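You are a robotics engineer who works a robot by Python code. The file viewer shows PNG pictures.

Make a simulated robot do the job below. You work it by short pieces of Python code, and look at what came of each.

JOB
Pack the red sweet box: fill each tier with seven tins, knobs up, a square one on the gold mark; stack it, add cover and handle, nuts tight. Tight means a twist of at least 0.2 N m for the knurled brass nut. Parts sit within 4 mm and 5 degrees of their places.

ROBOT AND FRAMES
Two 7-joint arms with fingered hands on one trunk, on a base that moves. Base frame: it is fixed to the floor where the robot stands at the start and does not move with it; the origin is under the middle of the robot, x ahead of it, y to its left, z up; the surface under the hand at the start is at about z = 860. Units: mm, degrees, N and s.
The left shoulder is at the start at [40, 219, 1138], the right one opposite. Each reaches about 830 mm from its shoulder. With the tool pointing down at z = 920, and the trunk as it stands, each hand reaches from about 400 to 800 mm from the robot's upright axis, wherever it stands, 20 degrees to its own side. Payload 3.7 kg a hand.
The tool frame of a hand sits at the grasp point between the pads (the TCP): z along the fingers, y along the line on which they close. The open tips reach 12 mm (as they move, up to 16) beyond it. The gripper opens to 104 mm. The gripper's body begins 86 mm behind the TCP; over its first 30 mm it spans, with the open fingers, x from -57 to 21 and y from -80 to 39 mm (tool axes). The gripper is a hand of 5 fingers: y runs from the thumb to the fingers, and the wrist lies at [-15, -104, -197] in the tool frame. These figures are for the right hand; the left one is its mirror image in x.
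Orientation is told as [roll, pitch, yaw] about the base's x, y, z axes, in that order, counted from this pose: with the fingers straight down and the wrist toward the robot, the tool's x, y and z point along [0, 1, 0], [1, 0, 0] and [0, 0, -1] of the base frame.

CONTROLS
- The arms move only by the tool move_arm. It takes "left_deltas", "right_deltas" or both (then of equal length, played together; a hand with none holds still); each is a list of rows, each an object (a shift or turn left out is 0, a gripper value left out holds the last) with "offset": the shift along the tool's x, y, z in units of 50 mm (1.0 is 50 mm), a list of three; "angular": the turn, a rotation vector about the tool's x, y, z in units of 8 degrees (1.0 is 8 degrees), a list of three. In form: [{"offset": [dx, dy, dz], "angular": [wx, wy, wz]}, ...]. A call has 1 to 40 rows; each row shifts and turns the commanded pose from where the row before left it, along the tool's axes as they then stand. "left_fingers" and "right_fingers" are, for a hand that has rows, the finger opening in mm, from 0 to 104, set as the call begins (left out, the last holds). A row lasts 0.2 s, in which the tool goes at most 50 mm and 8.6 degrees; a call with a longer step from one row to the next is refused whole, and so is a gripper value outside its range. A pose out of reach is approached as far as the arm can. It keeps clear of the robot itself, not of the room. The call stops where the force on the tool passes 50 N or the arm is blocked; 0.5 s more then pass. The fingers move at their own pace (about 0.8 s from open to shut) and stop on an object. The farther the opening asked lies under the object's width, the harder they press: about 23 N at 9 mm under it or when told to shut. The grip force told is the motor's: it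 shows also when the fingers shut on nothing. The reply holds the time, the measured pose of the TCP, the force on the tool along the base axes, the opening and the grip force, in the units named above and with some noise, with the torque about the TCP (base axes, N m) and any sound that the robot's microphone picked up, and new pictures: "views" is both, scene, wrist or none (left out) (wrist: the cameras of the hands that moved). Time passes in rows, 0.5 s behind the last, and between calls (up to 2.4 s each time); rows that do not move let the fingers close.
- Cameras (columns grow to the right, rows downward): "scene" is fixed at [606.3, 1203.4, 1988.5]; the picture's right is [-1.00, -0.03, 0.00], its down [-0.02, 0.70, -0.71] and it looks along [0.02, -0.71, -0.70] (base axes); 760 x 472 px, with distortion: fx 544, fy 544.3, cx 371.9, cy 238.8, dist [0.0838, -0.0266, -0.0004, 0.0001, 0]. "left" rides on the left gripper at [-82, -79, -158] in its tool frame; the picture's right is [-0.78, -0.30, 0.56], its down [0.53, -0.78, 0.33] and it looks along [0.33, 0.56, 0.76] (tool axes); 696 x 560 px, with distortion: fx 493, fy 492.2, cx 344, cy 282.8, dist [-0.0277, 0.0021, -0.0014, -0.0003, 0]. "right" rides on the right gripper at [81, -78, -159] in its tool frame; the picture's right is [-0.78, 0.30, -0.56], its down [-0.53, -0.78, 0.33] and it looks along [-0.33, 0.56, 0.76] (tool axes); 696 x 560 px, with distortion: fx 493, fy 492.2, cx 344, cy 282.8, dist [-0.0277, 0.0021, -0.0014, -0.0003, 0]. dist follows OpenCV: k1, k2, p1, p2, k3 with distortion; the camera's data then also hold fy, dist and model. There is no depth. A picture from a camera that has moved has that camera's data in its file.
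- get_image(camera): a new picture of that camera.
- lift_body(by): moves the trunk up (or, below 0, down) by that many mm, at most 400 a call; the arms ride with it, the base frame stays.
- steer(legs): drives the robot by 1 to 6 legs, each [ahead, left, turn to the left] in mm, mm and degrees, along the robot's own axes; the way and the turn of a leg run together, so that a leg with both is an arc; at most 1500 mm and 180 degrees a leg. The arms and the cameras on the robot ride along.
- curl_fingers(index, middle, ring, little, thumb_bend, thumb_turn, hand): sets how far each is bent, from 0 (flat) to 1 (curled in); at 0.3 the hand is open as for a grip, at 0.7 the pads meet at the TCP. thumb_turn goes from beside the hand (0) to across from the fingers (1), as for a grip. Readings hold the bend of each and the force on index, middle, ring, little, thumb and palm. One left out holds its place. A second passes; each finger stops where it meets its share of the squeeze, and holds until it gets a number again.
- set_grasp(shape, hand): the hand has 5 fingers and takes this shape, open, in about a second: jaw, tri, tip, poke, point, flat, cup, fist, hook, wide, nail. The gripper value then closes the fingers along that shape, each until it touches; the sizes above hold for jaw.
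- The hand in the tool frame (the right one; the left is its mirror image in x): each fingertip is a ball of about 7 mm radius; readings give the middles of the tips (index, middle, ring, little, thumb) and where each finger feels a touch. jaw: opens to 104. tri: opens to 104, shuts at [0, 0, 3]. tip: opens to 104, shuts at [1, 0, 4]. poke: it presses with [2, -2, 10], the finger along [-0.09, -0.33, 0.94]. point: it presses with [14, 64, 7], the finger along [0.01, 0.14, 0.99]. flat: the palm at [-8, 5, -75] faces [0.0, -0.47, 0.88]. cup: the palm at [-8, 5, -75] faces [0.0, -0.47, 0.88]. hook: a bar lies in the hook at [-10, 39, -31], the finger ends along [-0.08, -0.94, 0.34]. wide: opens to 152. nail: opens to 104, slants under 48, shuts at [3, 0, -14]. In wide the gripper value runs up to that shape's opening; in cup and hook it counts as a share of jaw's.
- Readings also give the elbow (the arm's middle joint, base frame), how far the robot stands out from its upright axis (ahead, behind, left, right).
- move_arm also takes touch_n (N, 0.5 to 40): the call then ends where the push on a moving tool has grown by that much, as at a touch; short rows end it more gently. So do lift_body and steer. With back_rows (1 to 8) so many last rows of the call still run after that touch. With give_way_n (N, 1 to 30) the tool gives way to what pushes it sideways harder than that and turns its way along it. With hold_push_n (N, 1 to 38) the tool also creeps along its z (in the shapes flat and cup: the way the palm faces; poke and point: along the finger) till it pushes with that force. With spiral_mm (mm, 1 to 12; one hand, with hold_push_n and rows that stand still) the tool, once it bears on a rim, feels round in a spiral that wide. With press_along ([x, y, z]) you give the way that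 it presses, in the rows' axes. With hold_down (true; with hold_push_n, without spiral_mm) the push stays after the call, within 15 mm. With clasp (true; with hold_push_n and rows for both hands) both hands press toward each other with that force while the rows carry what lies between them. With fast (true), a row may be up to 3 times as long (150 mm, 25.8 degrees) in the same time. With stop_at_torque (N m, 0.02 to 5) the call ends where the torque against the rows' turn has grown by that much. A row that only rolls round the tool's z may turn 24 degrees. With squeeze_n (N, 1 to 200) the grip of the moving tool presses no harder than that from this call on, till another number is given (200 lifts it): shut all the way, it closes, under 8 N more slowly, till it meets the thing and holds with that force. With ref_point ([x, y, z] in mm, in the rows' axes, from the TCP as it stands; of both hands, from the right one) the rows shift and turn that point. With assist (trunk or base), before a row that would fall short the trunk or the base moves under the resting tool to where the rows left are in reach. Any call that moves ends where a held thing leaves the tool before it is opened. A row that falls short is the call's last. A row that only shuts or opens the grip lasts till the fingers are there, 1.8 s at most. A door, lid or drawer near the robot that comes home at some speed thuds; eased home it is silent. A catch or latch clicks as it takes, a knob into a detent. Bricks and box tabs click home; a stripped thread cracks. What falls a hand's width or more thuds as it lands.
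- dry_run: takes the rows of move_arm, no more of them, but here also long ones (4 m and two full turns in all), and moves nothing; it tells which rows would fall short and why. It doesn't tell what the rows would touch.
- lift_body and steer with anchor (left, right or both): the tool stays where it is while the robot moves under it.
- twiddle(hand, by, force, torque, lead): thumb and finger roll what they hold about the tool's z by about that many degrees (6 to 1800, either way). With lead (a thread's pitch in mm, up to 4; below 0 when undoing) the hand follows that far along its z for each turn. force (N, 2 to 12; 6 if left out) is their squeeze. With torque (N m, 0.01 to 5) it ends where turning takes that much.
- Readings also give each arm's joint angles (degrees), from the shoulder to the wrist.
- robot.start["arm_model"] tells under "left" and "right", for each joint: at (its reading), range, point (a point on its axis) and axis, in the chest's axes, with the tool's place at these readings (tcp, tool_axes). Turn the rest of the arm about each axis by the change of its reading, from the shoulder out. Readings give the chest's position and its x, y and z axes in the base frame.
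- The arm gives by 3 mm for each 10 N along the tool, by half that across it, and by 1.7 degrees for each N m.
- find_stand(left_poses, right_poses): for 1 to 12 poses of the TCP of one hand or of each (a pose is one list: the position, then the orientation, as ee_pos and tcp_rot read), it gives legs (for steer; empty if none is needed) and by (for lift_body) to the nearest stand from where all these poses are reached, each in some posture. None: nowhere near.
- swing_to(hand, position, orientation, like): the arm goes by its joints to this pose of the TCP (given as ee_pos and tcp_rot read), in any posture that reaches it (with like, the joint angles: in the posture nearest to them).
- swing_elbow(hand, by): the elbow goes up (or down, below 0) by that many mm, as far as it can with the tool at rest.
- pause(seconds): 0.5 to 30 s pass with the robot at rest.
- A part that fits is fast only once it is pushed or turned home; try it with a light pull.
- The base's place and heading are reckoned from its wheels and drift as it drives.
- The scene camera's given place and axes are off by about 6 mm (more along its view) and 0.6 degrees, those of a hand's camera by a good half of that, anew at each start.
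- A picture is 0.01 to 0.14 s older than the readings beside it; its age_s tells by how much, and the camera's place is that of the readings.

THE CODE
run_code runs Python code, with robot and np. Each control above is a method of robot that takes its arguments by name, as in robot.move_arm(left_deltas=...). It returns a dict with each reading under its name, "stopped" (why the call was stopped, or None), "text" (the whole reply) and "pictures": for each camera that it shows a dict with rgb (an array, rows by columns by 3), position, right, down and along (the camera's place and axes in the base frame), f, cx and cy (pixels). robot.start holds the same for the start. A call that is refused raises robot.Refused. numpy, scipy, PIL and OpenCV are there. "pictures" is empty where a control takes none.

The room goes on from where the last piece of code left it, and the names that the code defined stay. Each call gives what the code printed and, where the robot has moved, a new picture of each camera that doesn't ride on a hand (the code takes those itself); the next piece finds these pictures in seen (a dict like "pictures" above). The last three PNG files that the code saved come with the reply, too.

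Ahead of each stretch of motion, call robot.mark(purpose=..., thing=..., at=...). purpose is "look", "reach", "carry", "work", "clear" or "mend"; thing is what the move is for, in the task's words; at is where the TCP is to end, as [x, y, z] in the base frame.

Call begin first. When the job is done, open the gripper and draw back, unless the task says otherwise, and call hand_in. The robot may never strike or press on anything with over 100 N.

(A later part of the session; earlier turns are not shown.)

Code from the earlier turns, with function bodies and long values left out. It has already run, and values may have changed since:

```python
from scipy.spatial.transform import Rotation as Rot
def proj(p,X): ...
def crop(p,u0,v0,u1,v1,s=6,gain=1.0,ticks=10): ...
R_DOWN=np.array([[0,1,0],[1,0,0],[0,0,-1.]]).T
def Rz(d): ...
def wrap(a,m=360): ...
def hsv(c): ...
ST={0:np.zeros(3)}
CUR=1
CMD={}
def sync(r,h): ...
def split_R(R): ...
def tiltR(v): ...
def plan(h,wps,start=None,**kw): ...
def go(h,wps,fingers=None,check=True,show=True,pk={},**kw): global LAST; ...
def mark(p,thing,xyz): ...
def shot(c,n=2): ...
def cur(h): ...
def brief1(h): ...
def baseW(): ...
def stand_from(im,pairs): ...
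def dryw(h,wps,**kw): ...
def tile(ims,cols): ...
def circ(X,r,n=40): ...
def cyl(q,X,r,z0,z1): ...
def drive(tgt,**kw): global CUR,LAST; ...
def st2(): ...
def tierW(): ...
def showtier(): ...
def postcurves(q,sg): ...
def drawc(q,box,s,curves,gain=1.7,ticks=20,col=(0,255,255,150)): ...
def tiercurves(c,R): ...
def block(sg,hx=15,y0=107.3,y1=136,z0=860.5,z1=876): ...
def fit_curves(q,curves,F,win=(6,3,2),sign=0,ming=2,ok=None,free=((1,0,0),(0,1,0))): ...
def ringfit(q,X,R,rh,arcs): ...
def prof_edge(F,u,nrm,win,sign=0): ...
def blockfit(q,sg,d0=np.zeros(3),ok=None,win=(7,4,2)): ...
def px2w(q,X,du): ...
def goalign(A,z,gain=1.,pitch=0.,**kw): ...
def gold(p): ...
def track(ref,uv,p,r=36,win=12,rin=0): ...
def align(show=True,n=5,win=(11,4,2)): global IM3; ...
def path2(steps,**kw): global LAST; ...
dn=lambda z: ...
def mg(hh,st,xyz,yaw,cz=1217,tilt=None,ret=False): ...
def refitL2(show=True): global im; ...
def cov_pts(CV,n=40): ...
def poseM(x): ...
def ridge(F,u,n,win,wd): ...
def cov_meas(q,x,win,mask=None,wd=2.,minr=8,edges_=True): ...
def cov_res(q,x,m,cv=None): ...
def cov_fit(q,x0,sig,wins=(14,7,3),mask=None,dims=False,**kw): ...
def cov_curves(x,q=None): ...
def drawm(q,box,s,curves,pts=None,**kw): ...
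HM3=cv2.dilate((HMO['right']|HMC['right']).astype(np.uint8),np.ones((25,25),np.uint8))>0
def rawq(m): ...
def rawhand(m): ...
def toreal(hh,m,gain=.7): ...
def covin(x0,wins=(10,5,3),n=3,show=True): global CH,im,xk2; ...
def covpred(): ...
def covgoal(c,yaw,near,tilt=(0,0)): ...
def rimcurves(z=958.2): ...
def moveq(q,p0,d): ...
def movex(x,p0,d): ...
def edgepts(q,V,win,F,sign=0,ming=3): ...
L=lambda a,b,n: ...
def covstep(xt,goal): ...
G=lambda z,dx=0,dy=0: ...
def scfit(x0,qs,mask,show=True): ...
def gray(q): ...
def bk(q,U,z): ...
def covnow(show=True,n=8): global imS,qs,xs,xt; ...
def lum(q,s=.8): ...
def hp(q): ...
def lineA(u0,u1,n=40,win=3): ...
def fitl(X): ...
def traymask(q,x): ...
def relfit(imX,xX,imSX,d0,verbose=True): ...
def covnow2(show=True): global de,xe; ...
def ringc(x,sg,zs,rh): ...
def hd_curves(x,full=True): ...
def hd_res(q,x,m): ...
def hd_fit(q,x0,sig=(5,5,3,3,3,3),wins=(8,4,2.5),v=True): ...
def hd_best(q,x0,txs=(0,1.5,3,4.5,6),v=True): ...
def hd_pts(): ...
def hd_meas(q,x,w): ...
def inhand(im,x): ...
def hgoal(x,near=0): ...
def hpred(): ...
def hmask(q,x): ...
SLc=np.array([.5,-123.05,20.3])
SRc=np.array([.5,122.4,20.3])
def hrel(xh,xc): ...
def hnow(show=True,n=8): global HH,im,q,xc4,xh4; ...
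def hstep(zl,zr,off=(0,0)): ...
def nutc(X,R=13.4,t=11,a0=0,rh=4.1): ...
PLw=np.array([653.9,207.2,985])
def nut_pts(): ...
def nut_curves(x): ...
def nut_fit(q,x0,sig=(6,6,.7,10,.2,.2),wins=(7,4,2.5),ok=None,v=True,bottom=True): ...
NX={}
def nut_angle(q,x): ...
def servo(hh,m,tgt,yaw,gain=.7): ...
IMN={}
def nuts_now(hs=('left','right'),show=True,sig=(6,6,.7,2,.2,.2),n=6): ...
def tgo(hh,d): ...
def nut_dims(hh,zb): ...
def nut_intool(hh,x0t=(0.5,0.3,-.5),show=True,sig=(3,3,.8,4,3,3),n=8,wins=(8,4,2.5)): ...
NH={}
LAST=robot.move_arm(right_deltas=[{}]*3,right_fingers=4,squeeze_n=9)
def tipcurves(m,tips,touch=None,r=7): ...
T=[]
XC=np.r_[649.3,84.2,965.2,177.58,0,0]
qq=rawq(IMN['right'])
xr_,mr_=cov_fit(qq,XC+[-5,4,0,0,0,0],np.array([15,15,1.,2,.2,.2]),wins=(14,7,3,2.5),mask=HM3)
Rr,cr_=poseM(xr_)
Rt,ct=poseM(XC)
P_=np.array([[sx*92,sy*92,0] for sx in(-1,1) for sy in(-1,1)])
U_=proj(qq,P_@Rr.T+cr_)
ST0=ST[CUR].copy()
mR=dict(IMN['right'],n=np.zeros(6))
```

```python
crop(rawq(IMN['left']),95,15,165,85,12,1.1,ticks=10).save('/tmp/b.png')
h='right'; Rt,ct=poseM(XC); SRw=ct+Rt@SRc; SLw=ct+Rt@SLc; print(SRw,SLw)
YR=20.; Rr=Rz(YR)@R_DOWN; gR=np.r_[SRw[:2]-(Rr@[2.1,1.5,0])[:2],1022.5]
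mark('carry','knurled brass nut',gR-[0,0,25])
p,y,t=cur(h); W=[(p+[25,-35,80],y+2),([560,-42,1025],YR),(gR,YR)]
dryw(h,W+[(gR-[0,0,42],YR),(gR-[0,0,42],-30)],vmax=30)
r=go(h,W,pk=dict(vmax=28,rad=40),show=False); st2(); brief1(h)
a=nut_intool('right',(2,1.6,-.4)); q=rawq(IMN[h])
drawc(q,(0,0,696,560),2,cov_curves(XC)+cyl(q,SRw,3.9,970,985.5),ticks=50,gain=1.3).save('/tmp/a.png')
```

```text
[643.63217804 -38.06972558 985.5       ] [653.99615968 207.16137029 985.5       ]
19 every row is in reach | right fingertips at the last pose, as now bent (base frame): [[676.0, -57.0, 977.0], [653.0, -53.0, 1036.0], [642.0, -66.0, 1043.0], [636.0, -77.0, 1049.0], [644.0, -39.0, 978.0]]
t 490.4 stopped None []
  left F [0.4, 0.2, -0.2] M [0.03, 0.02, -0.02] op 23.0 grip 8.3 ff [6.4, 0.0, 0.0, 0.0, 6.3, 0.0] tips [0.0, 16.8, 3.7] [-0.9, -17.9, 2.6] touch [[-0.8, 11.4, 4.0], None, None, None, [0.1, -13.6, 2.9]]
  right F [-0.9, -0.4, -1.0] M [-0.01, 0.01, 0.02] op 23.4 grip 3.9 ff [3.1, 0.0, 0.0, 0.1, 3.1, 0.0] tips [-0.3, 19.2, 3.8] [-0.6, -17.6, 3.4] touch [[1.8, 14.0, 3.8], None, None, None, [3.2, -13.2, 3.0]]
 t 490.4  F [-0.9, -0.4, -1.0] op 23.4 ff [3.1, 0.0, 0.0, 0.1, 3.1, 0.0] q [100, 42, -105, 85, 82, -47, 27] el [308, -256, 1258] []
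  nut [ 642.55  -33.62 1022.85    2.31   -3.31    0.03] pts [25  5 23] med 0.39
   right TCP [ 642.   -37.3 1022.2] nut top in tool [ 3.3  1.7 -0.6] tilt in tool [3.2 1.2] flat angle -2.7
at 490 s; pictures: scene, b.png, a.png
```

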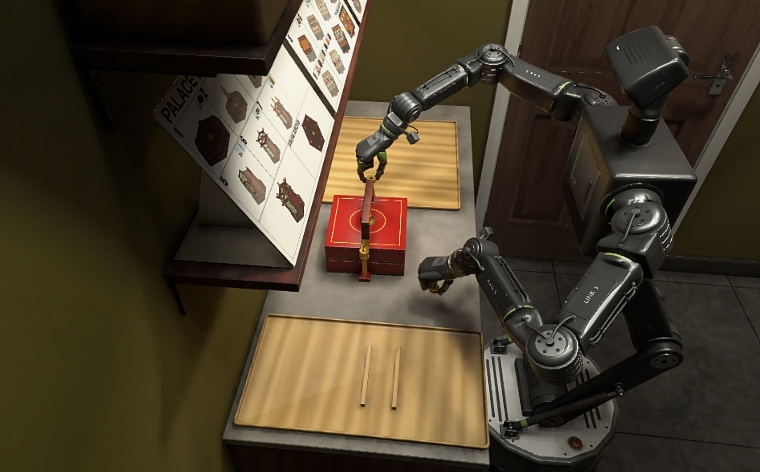

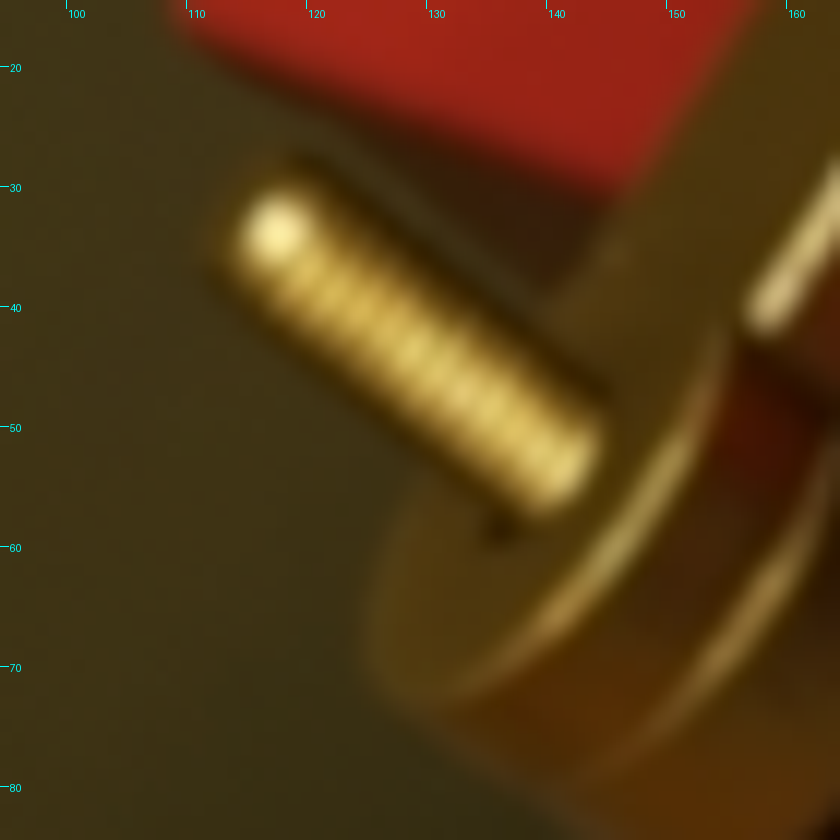

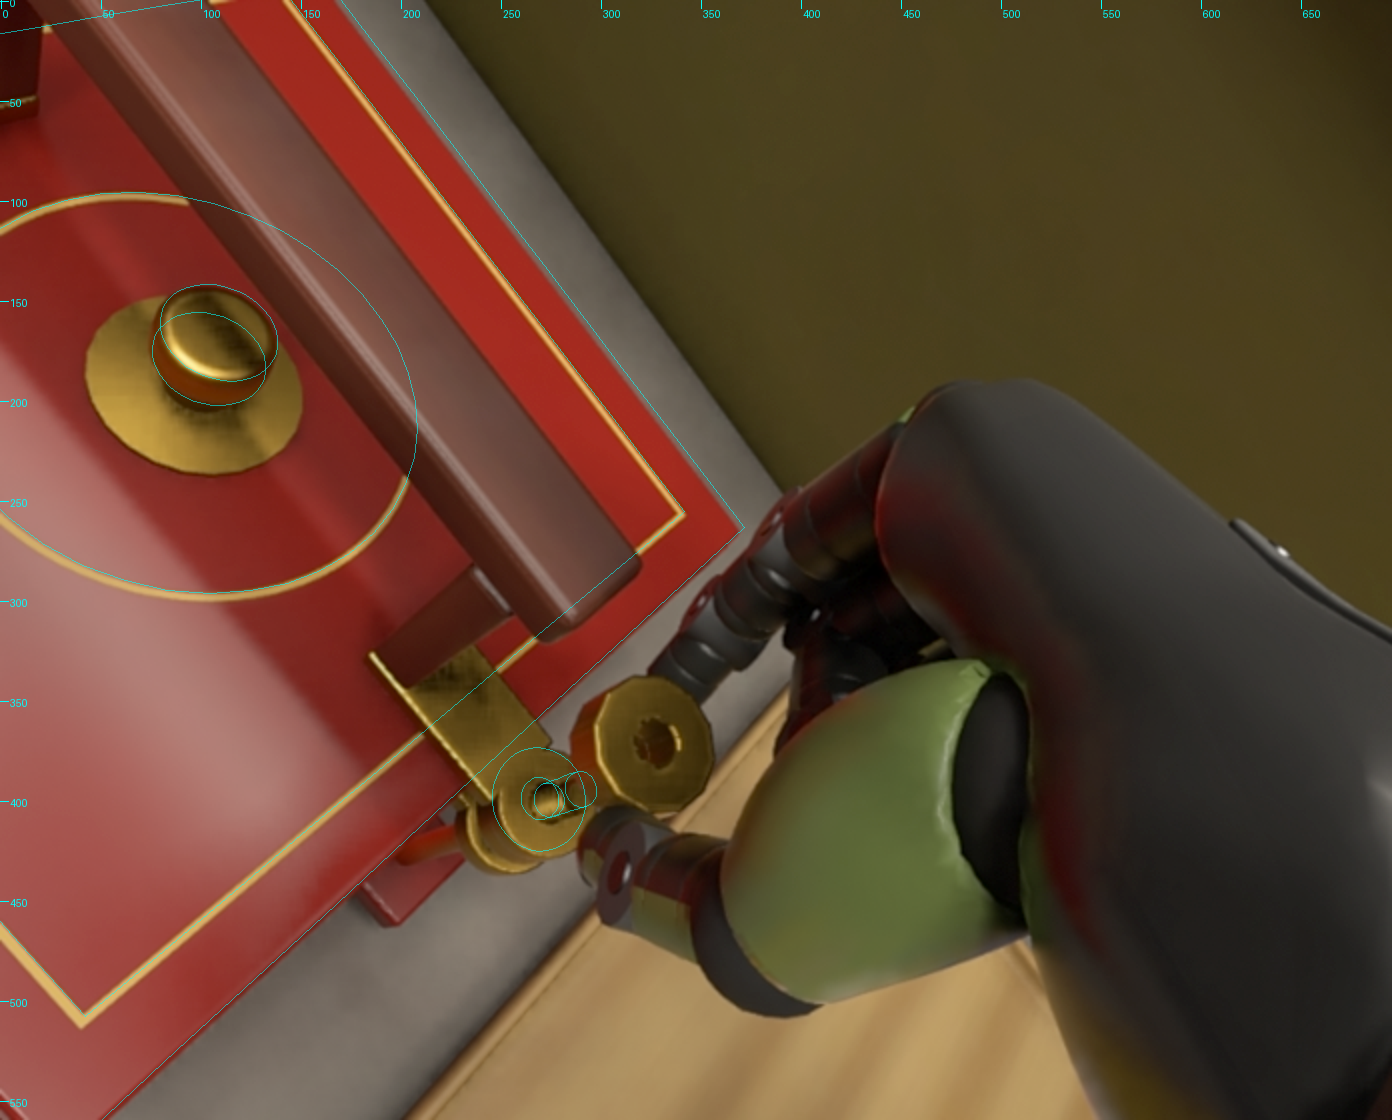

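```python
Rt,ct=poseM(XC); XH=np.r_[(SRw+SLw)[:2]/2,970.3,-2.45,0,0]
def covraw(hh,x0=None):
    m=IMN[hh]; qq=rawq(m); x0=XC if x0 is None else x0; d=x0-XC; mk=hmask(qq,XH+np.r_[d[:3],0,0,0]) if hh=='right' else hmaskL(qq,XH+np.r_[d[:3],0,0,0])
    return cov_fit(qq,x0,np.array([6,6,4,2,.25,.25]),wins=(8,4,2.5),mask=mk)
def hmaskL(q,x):
    global HM3
    k=HM3; HM3=k[:,::-1].copy(); HM3=np.roll(HM3,-7,1)
    try: return hmask(q,x)
    finally: HM3=k
xcr,mcr=covraw('right'); Rc,c=poseM(xcr); S=c+Rc@SRc
imN1=IMN['right']
tile([drawc(q,(235,330,365,440),7,cyl(q,S,3.9,S[2]-15.3,S[2]-1)+[circ(S,3),circ(S-[0,0,15.3],12.55),circ(S-[0,0,15.3],4.85)]+nut_curves(NX[h]),ticks=10,gain=1.6),crop(q,235,330,365,440,7,1.6,ticks=10)],2).save('/tmp/a.png')
Rn,cn=poseM(NX[h]); print(S,cn+Rn@[0,0,-12]-S)
```

```text
cover [648.33  83.85 964.94 177.62   0.06  -0.47] pts [56 31 46] med 0.3 out 1
[642.91652474 -38.41152848 985.36294582] [-0.3401381   4.09386673 25.50412447]
at 490 s; pictures: a.png
```

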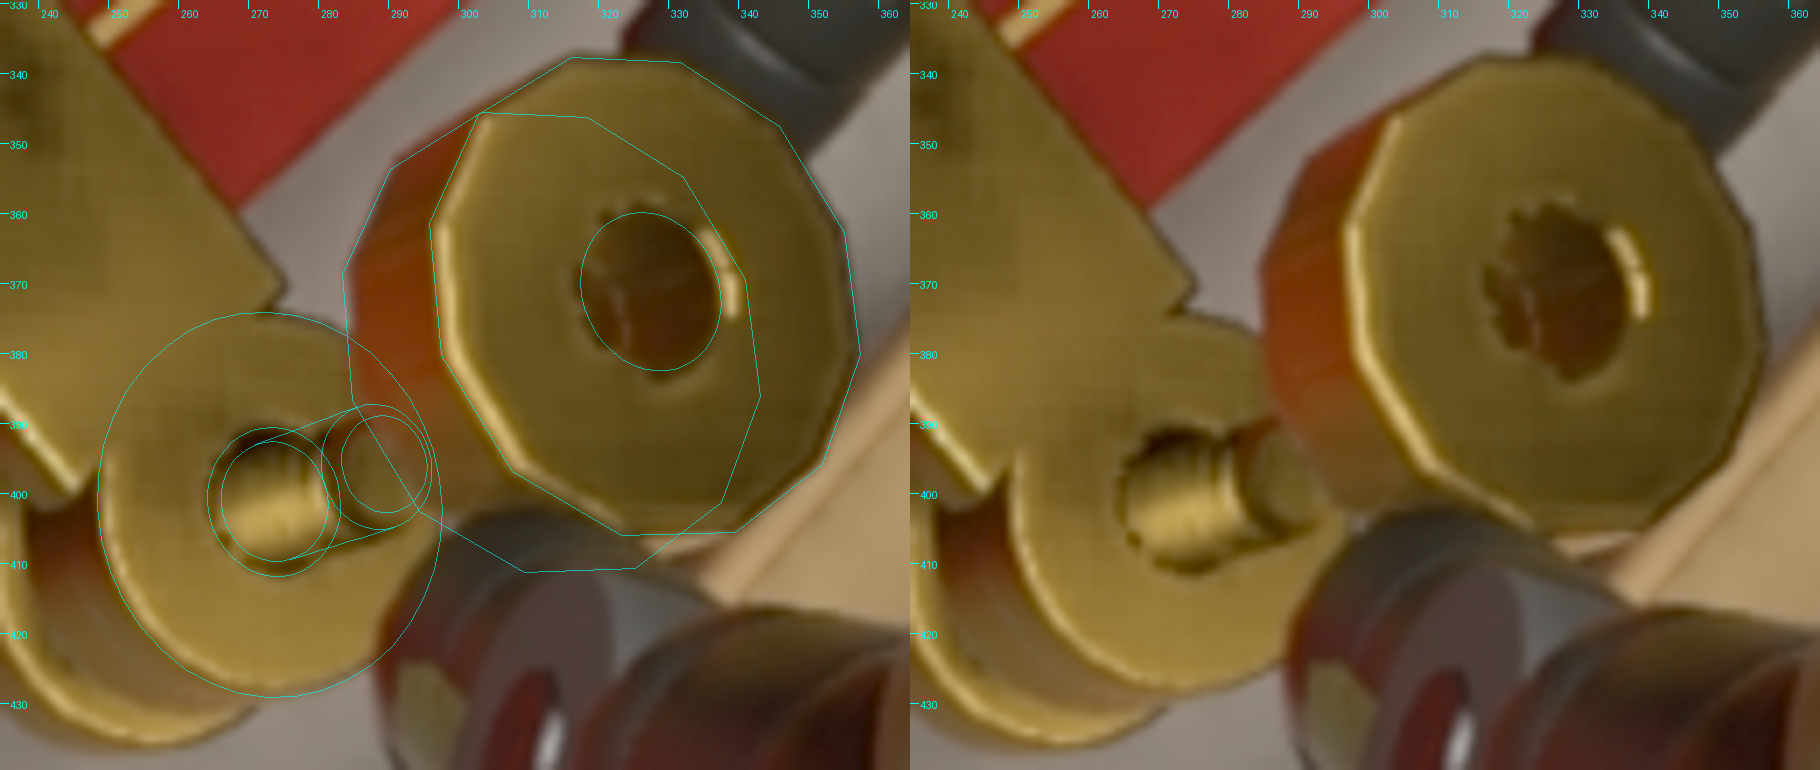

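```python
SRc=np.array([1.0,122.6,20.3]); SC={'right':SRc,'left':SLc}; XCR={'right':xcr}
NT=12.
def nrel(hh):
    Rc,c=poseM(XCR[hh]); Rn,cn=poseM(NX[hh]); return cn+Rn@[0,0,-NT]-(c+Rc@SC[hh])
def nstep(hh,dz,level=0.,off=(0,0)):
    "put the middle of the nut's underside dz over the stud's top; take out a share of its tilt"
    Rc,c=poseM(XCR[hh]); Rn,cn=poseM(NX[hh]); b=cn+Rn@[0,0,-NT]; rv=np.cross(Rn[:,2],[0,0,1.])*level; dR=Rot.from_rotvec(rv).as_matrix()
    p,y,t=cur(hh); R=Rz(y)@tiltR(t)@R_DOWN; pr=rawhand(IMN[hh])[0]; S=c+Rc@SC[hh]+[off[0],off[1],dz]; pn=p+(S+dR@(pr-b)-pr); yn,tn=split_R(dR@R); return pn,y+wrap(yn-y),tn
def nnow(hh,x0t=None,sig=(3,3,.8,4,3,3),zt=None,wins=(8,4,2.5)):
    x0t=np.array(NH[hh][0] if x0t is None else x0t,float)
    if zt is not None: x0t[2]=zt
    nut_intool(hh,x0t,sig=sig,wins=wins); qq=rawq(IMN[hh]); XCR[hh],_=covraw(hh,XCR.get(hh)); Rc,c=poseM(XCR[hh]); S=c+Rc@SC[hh]; d=nrel(hh); R=rawhand(IMN[hh])[1]
    print('   nut underside - stud top',d.round(2),' stud top in tool',(R.T@(S-rawhand(IMN[hh])[0])).round(1),'nut tilt (world)',NX[hh][4:].round(1))
    u0=proj(qq,NX[hh][None,:3])[0].astype(int); b=(u0[0]-65,u0[1]-55,u0[0]+65,u0[1]+65)
    tile([drawc(qq,b,6,cyl(qq,S,3.9,S[2]-15.3,S[2]-1)+[circ(S-[0,0,15.3],12.55)]+nut_curves(NX[hh]),ticks=10,gain=1.6),crop(qq,*b,6,1.6,ticks=10)],2).save('/tmp/a.png')
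g0=nstep(h,12,.5); g=nstep(h,2.5,.5); print(g)
r=go(h,[g0,g],pk=dict(vmax=7,wmax=2,rad=4),show=False); brief1(h); print(LAST['right_fingertips'],LAST.get('right_touch'))
nnow(h,zt=-.6)
```

```text
(array([642.78332021, -45.15595249, 999.41060587]), np.float64(20.00000000000001), array([ 1.57176206, -0.51738427, -0.        ]))
 t 491.9  F [0.1, -0.7, -0.7] op 23.1 ff [2.9, 0.1, 0.0, 0.0, 3.1, 0.0] q [96, 43, -105, 84, 82, -44, 26] el [308, -260, 1246] []
[[-0.3, 19.2, 3.8], [-7.9, -3.5, -56.2], [-25.2, -4.7, -62.6], [-37.3, -5.8, -69.2], [-0.6, -17.6, 3.4]] [[1.9, 14.3, 4.5], None, None, None, [4.1, -12.0, 3.5]]
  nut [643.17 -40.37 999.87   2.87   0.71  -0.19] pts [23  5 24] med 0.42
   right TCP [642.4 -43.7 999.5] nut top in tool [ 2.9  1.9 -0.3] tilt in tool [0.9 0.2] flat angle -2.2
  cover [647.82  83.72 965.59 177.65   0.07  -0.33] pts [53 31 43] med 0.28 out 4
   nut underside - stud top [ 1.29 -1.5   1.84]  stud top in tool [ 4.5  1.1 13.6] nut tilt (world) [ 0.7 -0.2]
at 492 s; pictures: scene, a.png
```

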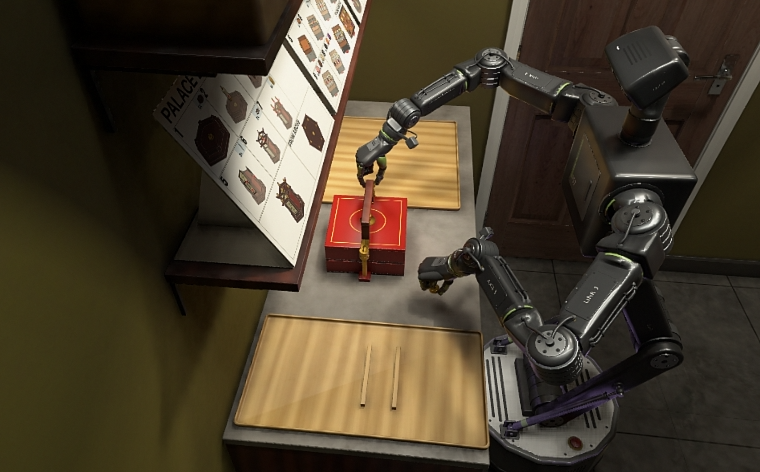

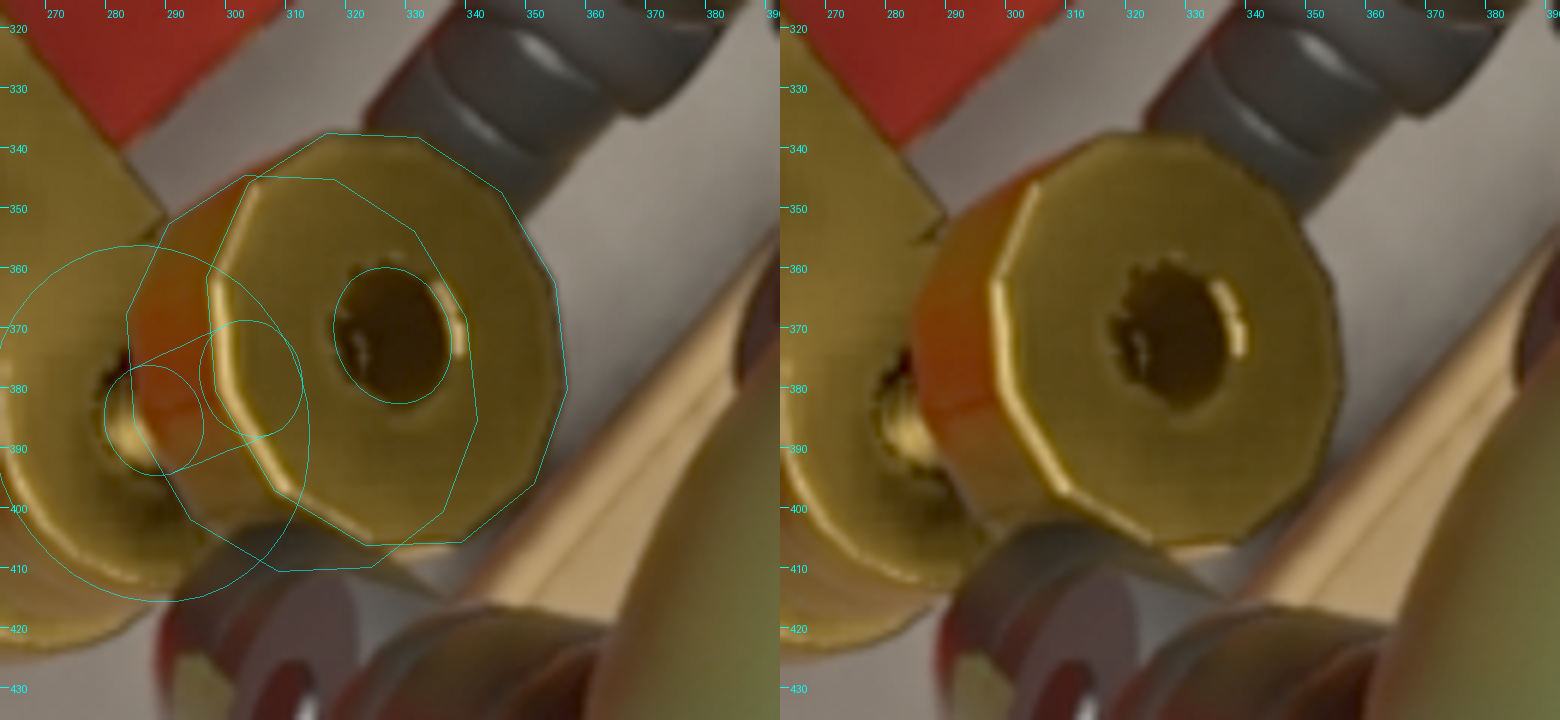

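```python
g0=nstep(h,1.2); g=nstep(h,-3)
rows1,poses1=plan(h,[g0],vmax=1.1,ease=False); rows2,poses2=plan(h,[g],start=poses1[-1],vmax=1.1,ease=False)
LAST=robot.move_arm(right_deltas=rows1+[{}]+rows2,touch_n=1.5)
if LAST['stopped']: sync(LAST,h)
else: CMD[h]=poses2[-1]
brief1(h); print(LAST['right_fingertips'],LAST.get('right_touch'),LAST['right_moment'])
nnow(h,zt=-.6,sig=(3,3,1.,4,4,4))
```

```text
t 493.6  F [-0.4, -0.3, 1.4] op 23.1 ff [2.7, 0.1, 0.0, 0.0, 3.0, 0.1] q [96, 42, -105, 84, 81, -44, 26] el [308, -260, 1243] []
[[-0.3, 19.2, 3.8], [-7.9, -3.5, -56.2], [-25.2, -4.7, -62.6], [-37.3, -5.8, -69.2], [-0.6, -17.6, 3.4]] [[2.5, 13.6, 3.3], None, None, None, [3.1, -12.5, 2.9]] [-0.02, 0.0, 0.02]
  nut [643.25 -38.95 997.91   3.43  -0.74   0.8 ] pts [25  5 24] med 0.42
   right TCP [643.  -42.5 997. ] nut top in tool [ 3.3  1.5 -0.8] tilt in tool [2.  1.6] flat angle -1.6
  cover [648.52  84.04 965.69 177.61   0.11  -0.3 ] pts [53 31 42] med 0.31 out 2
   nut underside - stud top [ 0.58 -0.73 -0.31]  stud top in tool [ 3.8  0.8 10.9] nut tilt (world) [-0.7  0.8]
at 494 s; pictures: scene, a.png
```

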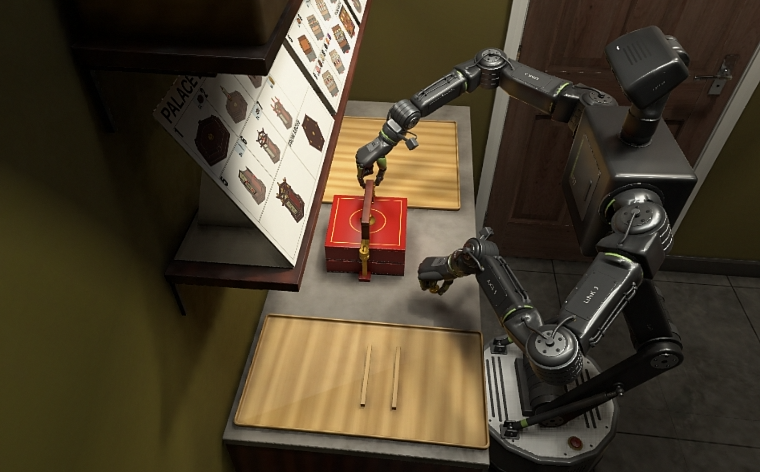

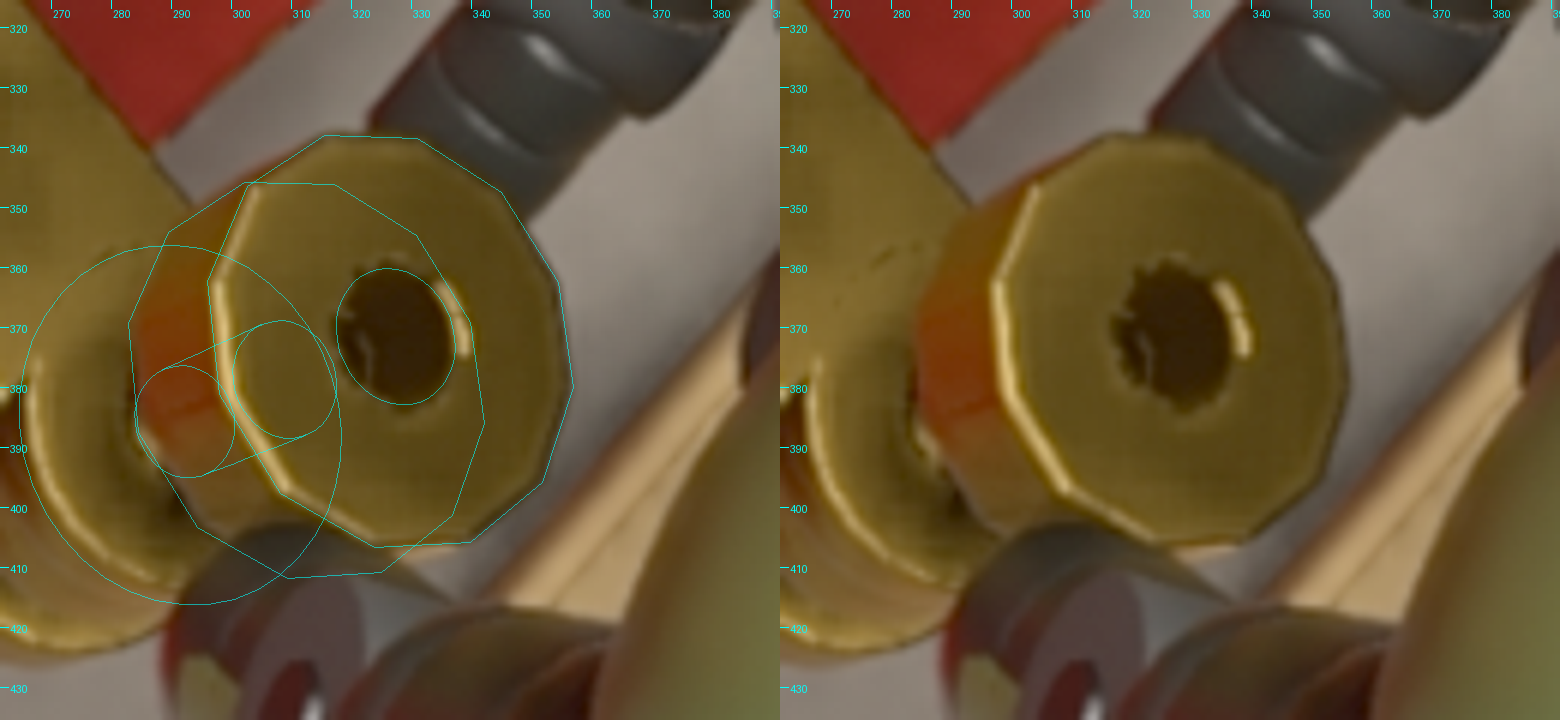

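```python
p,y,t=cur(h); rows,poses=plan(h,[(p+[-.8,1.0,0],y,t)],vmax=.7,ease=False)
LAST=robot.move_arm(right_deltas=rows+[{}]*2); CMD[h]=poses[-1]
brief1(h); print(LAST['right_fingertips'],LAST.get('right_touch'),LAST['right_moment'],LAST.get('right_mean force'))
nnow(h,zt=-.8,sig=(3,3,1.,4,4,4))
```

```text
t 495.1  F [0.1, -1.7, -0.9] op 23.0 ff [3.1, 0.0, 0.0, 0.0, 3.1, 0.0] q [96, 43, -105, 84, 81, -44, 27] el [308, -260, 1243] []
[[-0.3, 19.2, 3.8], [-7.9, -3.5, -56.2], [-25.2, -4.7, -62.6], [-37.3, -5.8, -69.2], [-0.6, -17.6, 3.4]] [[2.9, 13.8, 3.7], None, None, None, [2.2, -12.3, 2.6]] [0.01, 0.01, -0.02] [0.12, -0.52, -0.44]
  nut [640.83 -37.79 998.01   4.86  -5.76  -1.25] pts [25  5 24] med 0.44
   right TCP [641.2 -41.7 996.8] nut top in tool [ 3.8  1.1 -1.1] tilt in tool [7.5 0.8] flat angle -0.2
  cover [647.81  83.46 965.76 177.65   0.04  -0.41] pts [53 35 42] med 0.28 out 1
   nut underside - stud top [-0.74  0.02 -0.08]  stud top in tool [ 2.   1.6 10.7] nut tilt (world) [-5.8 -1.2]
at 495 s; pictures: scene, a.png
```

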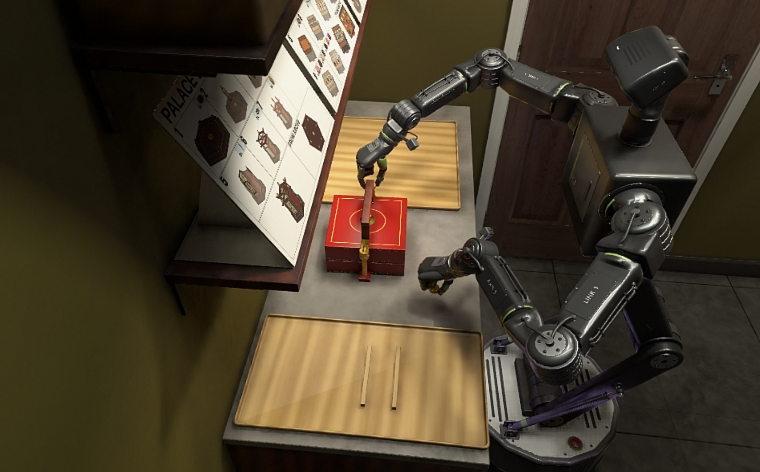

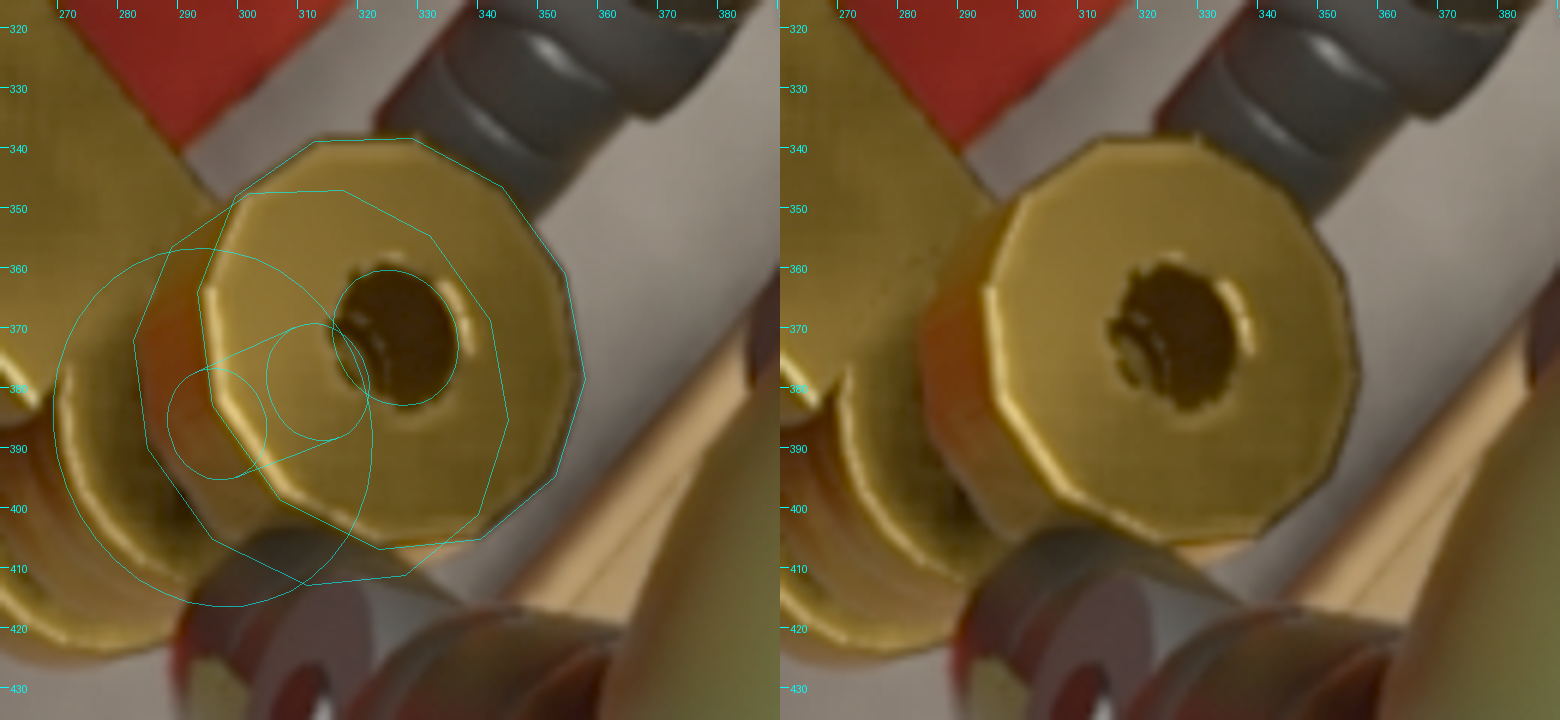

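```python
m=shot(h,30); qq=rawq(m); Rc,c=poseM(XCR[h]); S=c+Rc@SC[h]; Rn,cn=poseM(NX[h]); qo=rawq(IMN[h])
b=(308,354,344,390)
cs=[circ(S,3),circ(S-[0,0,1],3.9)]; cn_=[circ((0,0,z),4.35)@Rn.T+cn for z in(0,-10,-12)]
tile([drawc(qq,b,16,cs,ticks=5,gain=3),drawc(qq,b,16,cn_,ticks=5,gain=3),crop(qq,*b,16,3,ticks=5),crop(rawq(imN1),*b,16,3,ticks=5)],2).save('/tmp/a.png')
```

```text
at 495 s; pictures: a.png
```

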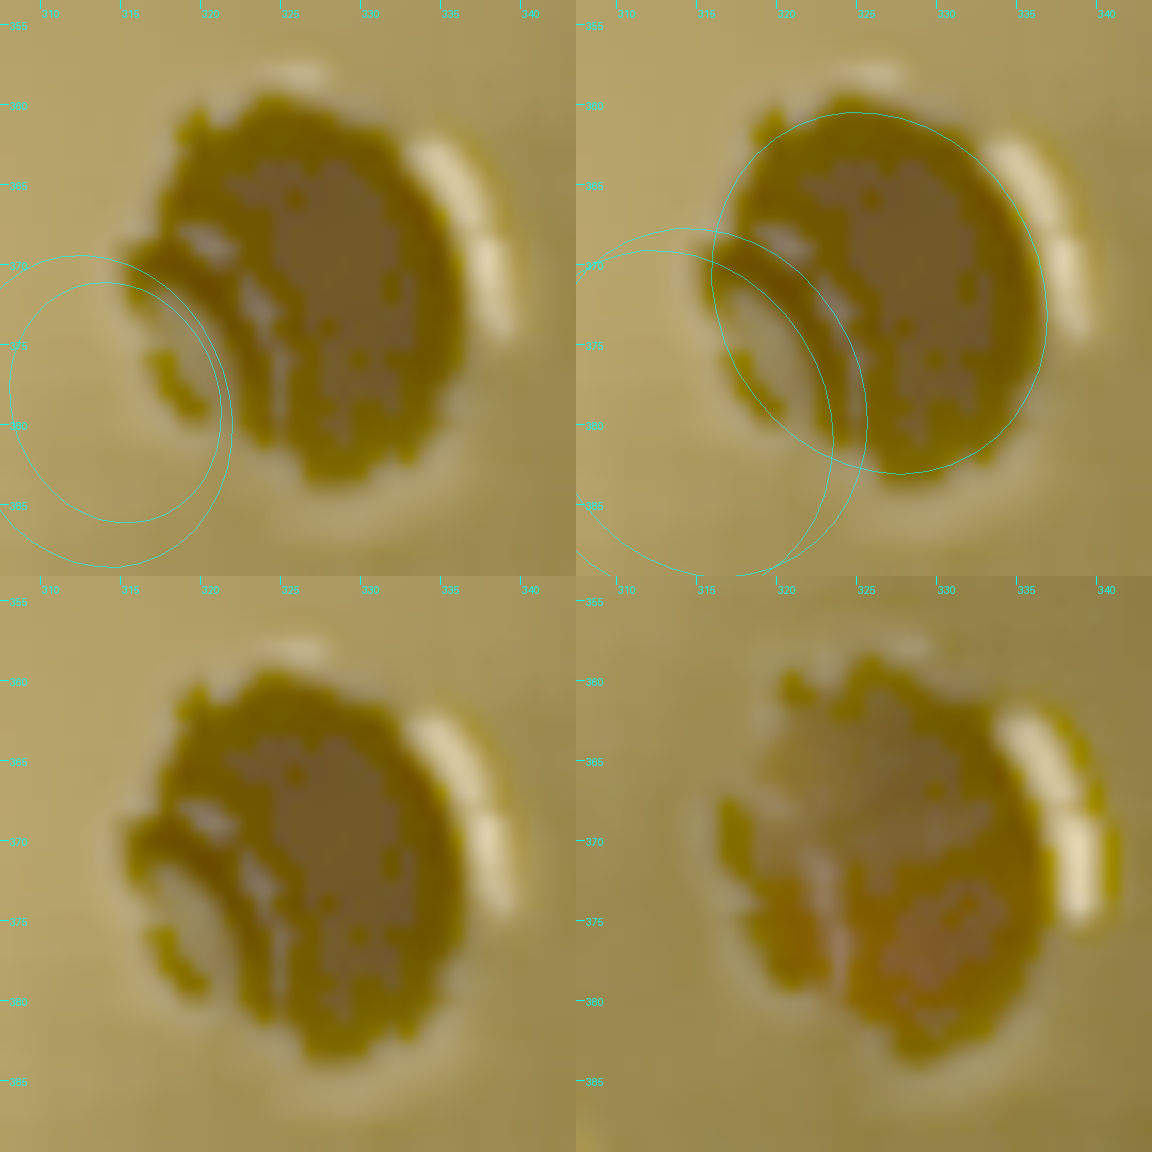

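```python
rows1,poses1=plan(h,[tgo(h,[-1.0,.3,.4])],vmax=.7,ease=False); p,y,t=cur(h); R_=Rz(y)@tiltR(t)@R_DOWN
rows2,poses2=plan(h,[(p+R_@[-1.0,.3,0]+[0,0,-2.2],y,t)],start=poses1[-1],vmax=.7,ease=False)
LAST=robot.move_arm(right_deltas=rows1+rows2+[{}]*2,touch_n=2)
if LAST['stopped']: sync(LAST,h)
else: CMD[h]=poses2[-1]
brief1(h); print(LAST['right_fingertips'],LAST.get('right_touch'),LAST['right_moment'],LAST.get('right_mean force'))
nnow(h,zt=-1,sig=(3,3,1.,4,4,4))
```

```text
t 496.7  F [-0.2, -0.5, -1.0] op 22.9 ff [3.1, 0.0, 0.1, 0.0, 3.0, 0.1] q [96, 43, -105, 84, 81, -44, 26] el [304, -261, 1243] []
[[-0.3, 19.2, 3.8], [-7.9, -3.5, -56.2], [-25.2, -4.7, -62.6], [-37.3, -5.8, -69.2], [-0.6, -17.6, 3.4]] [[1.7, 14.1, 3.1], None, None, None, [1.2, -11.7, 2.6]] [0.0, 0.0, -0.03] [0.06, -0.47, -0.47]
  nut [640.41 -38.72 994.74   3.71  -3.87  -0.47] pts [25  5 24] med 0.47
   right TCP [640.7 -42.7 993.3] nut top in tool [ 3.9  1.1 -1.3] tilt in tool [5.4 1.3] flat angle -1.3
  cover [647.46  83.2  964.74 177.68   0.01  -0.35] pts [21 35 42] med 0.14 out 1
   nut underside - stud top [-1.05 -0.26 -2.29]  stud top in tool [2.7 2.  8.4] nut tilt (world) [-3.9 -0.5]
at 497 s; pictures: scene, a.png
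```

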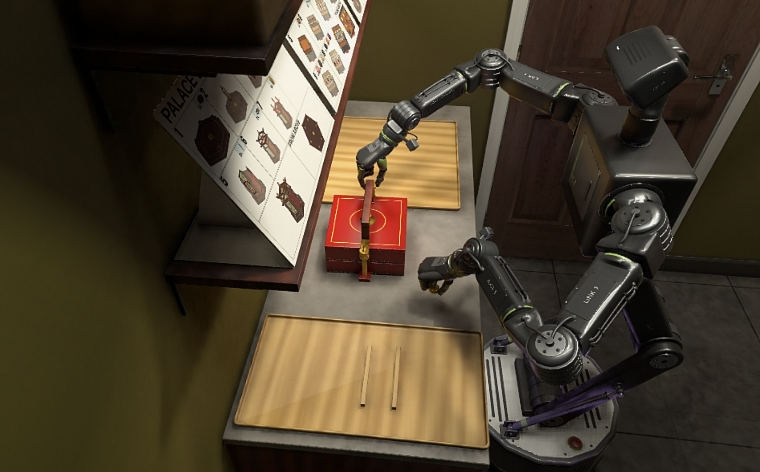

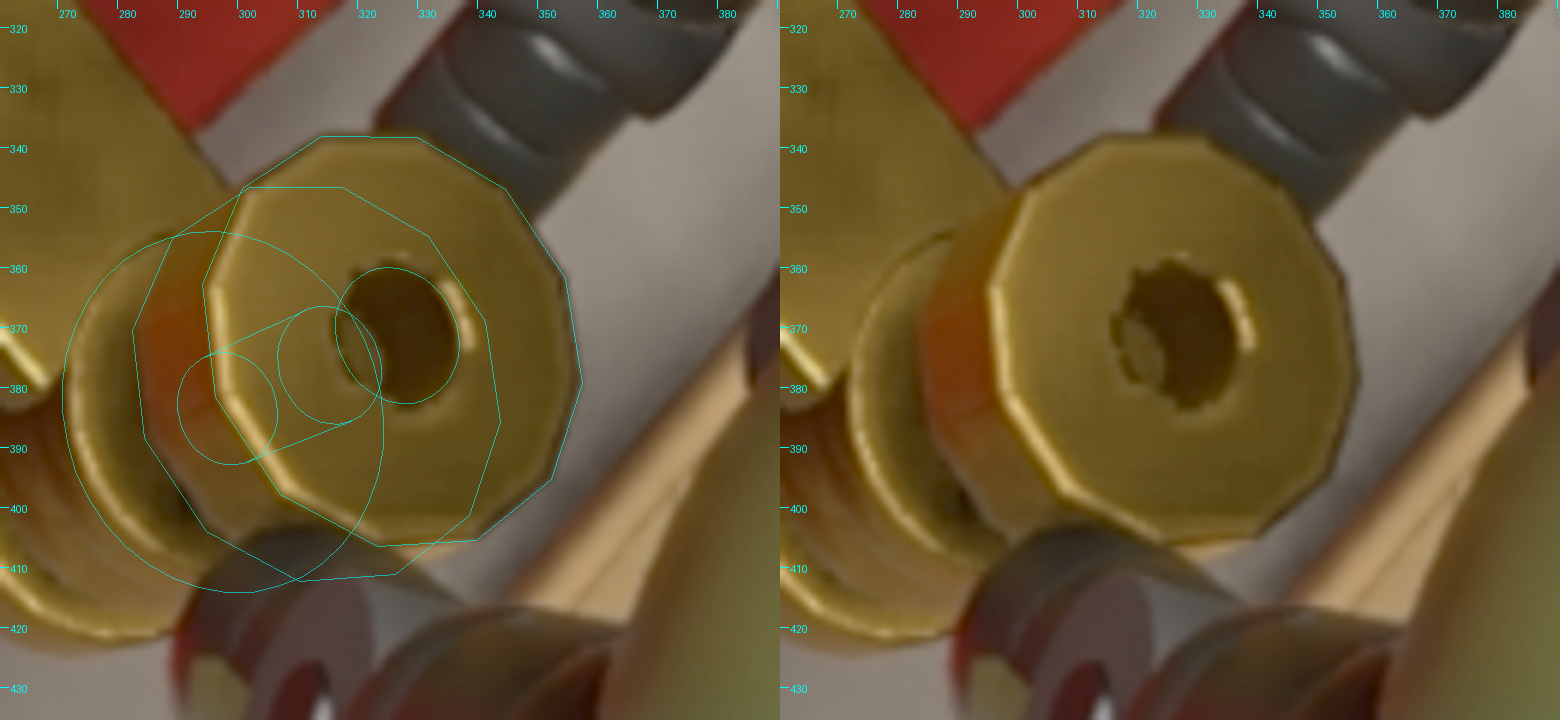

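```python
p,y,t=cur(h); R_=Rz(y)@tiltR(t)@R_DOWN; d=R_@[-.8,.4,0]
r=go(h,[(p+d+[0,0,-1.5],y,t),(p+d+[0,0,-14],y,t)],pk=dict(vmax=1.0,rad=.3,ease=False),show=False,touch_n=1.5)
brief1(h); print(LAST['right_fingertips'],LAST.get('right_touch'),LAST['right_moment'])
nnow(h,zt=-1.3,sig=(3,3,1.,4,4,4))
```

```text
t 498.4 STOP stopped in row 6 (right hand): the force on the tool changed by as much as was asked; the  F [-0.7, -0.2, -1.6] op 22.5 ff [2.6, 0.1, 0.0, 0.0, 4.1, 0.0] q [95, 42, -105, 84, 81, -43, 26] el [306, -261, 1240] []
[[0.0, 18.0, 3.4], [-9.2, -3.0, -56.2], [-25.2, -4.7, -62.6], [-37.3, -5.8, -69.2], [-0.6, -17.6, 3.4]] [[1.6, 13.3, 4.3], None, None, None, [1.4, -12.7, 3.4]] [0.01, -0.03, 0.01]
  nut [641.37 -37.96 992.51   4.06  -2.14  -0.58] pts [25  3 24] med 0.51
   right TCP [642.7 -42.1 990.7] nut top in tool [ 4.4  0.2 -1.7] tilt in tool [3.8 0.7] flat angle -1.0
  cover [648.21  84.41 966.3  177.62   0.05  -0.28] pts [51 32 41] med 0.3 out 2
   nut underside - stud top [-0.7  -0.37 -6.19]  stud top in tool [3.9 0.9 4.1] nut tilt (world) [-2.1 -0.6]
at 498 s; pictures: scene, a.png
```

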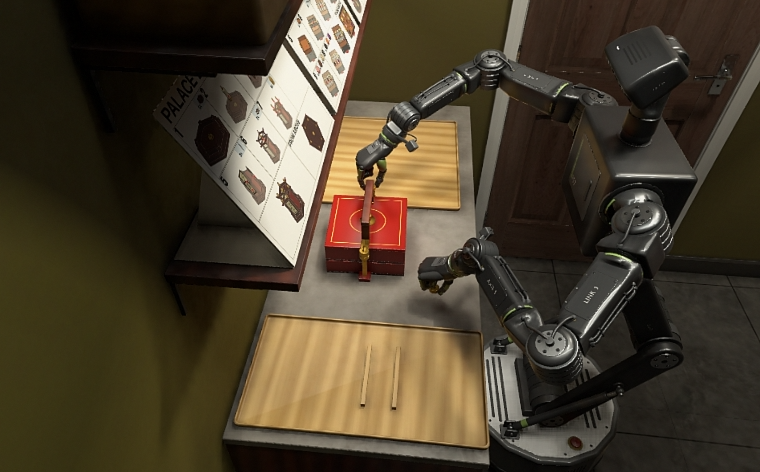

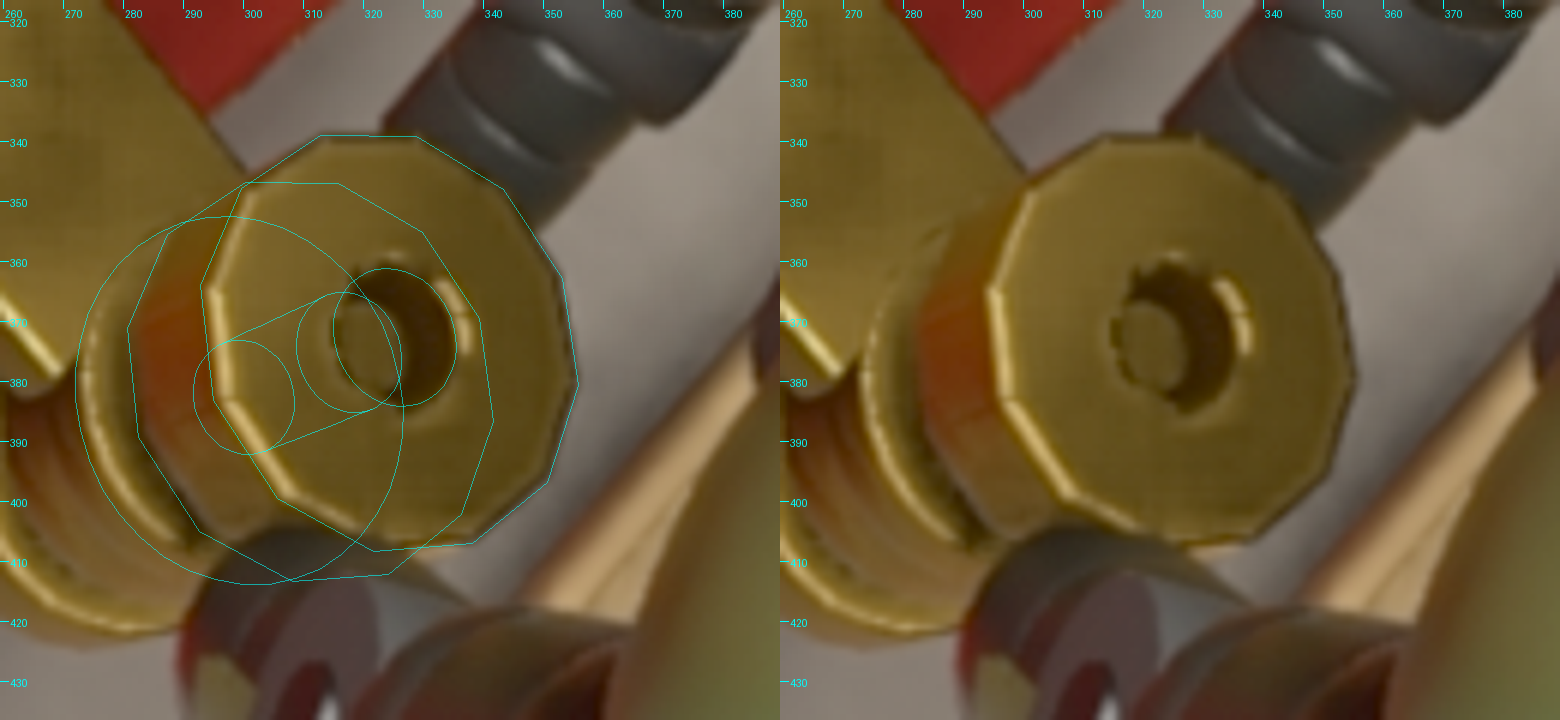

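```python
LAST=robot.move_arm(right_deltas=[{}],right_fingers=34); brief1(h)
def axis_goal(hh,ztop_tool,yaw,nz=None,yoff=1.):
    "TCP goal with the stud's axis at tool (0,yoff) and the nut's top at that tool z"
    Rc,c=poseM(XCR[hh]); S=c+Rc@SC[hh]; R=Rz(yaw)@R_DOWN; tgt=np.r_[S[:2]-(R@[0,yoff,0])[:2],(NX[hh][2] if nz is None else nz)+ztop_tool]
    p,y,t=cur(hh); pr,Rr=rawhand(IMN[hh]); yr,tr=split_R(Rr); return p+(tgt-pr),y+wrap(yaw-yr),np.zeros(3)
nnow(h,x0t=[3.9,.9,1],sig=(2,2,6,6,3,3),wins=(10,6,3))
```

```text
t 499.7  F [-0.5, 0.1, -0.8] op 34.2 ff [0.0, 0.0, 0.0, 0.0, 0.1, 0.1] q [95, 42, -105, 84, 81, -43, 26] el [306, -261, 1240] []
  nut [639.39 -37.29 995.08   5.54   0.49  -1.03] pts [8 2 8] med 0.22
   right TCP [643.1 -42.  991.3] nut top in tool [ 5.7 -1.8 -3.7] tilt in tool [ 1.3 -0.5] flat angle 0.5
  cover [648.1   84.41 966.14 177.67   0.04  -0.35] pts [21 33 41] med 0.14 out 1
   nut underside - stud top [-2.64  0.87 -3.45]  stud top in tool [3.8 0.5 4.9] nut tilt (world) [ 0.5 -1. ]
at 500 s; pictures: scene, a.png
```

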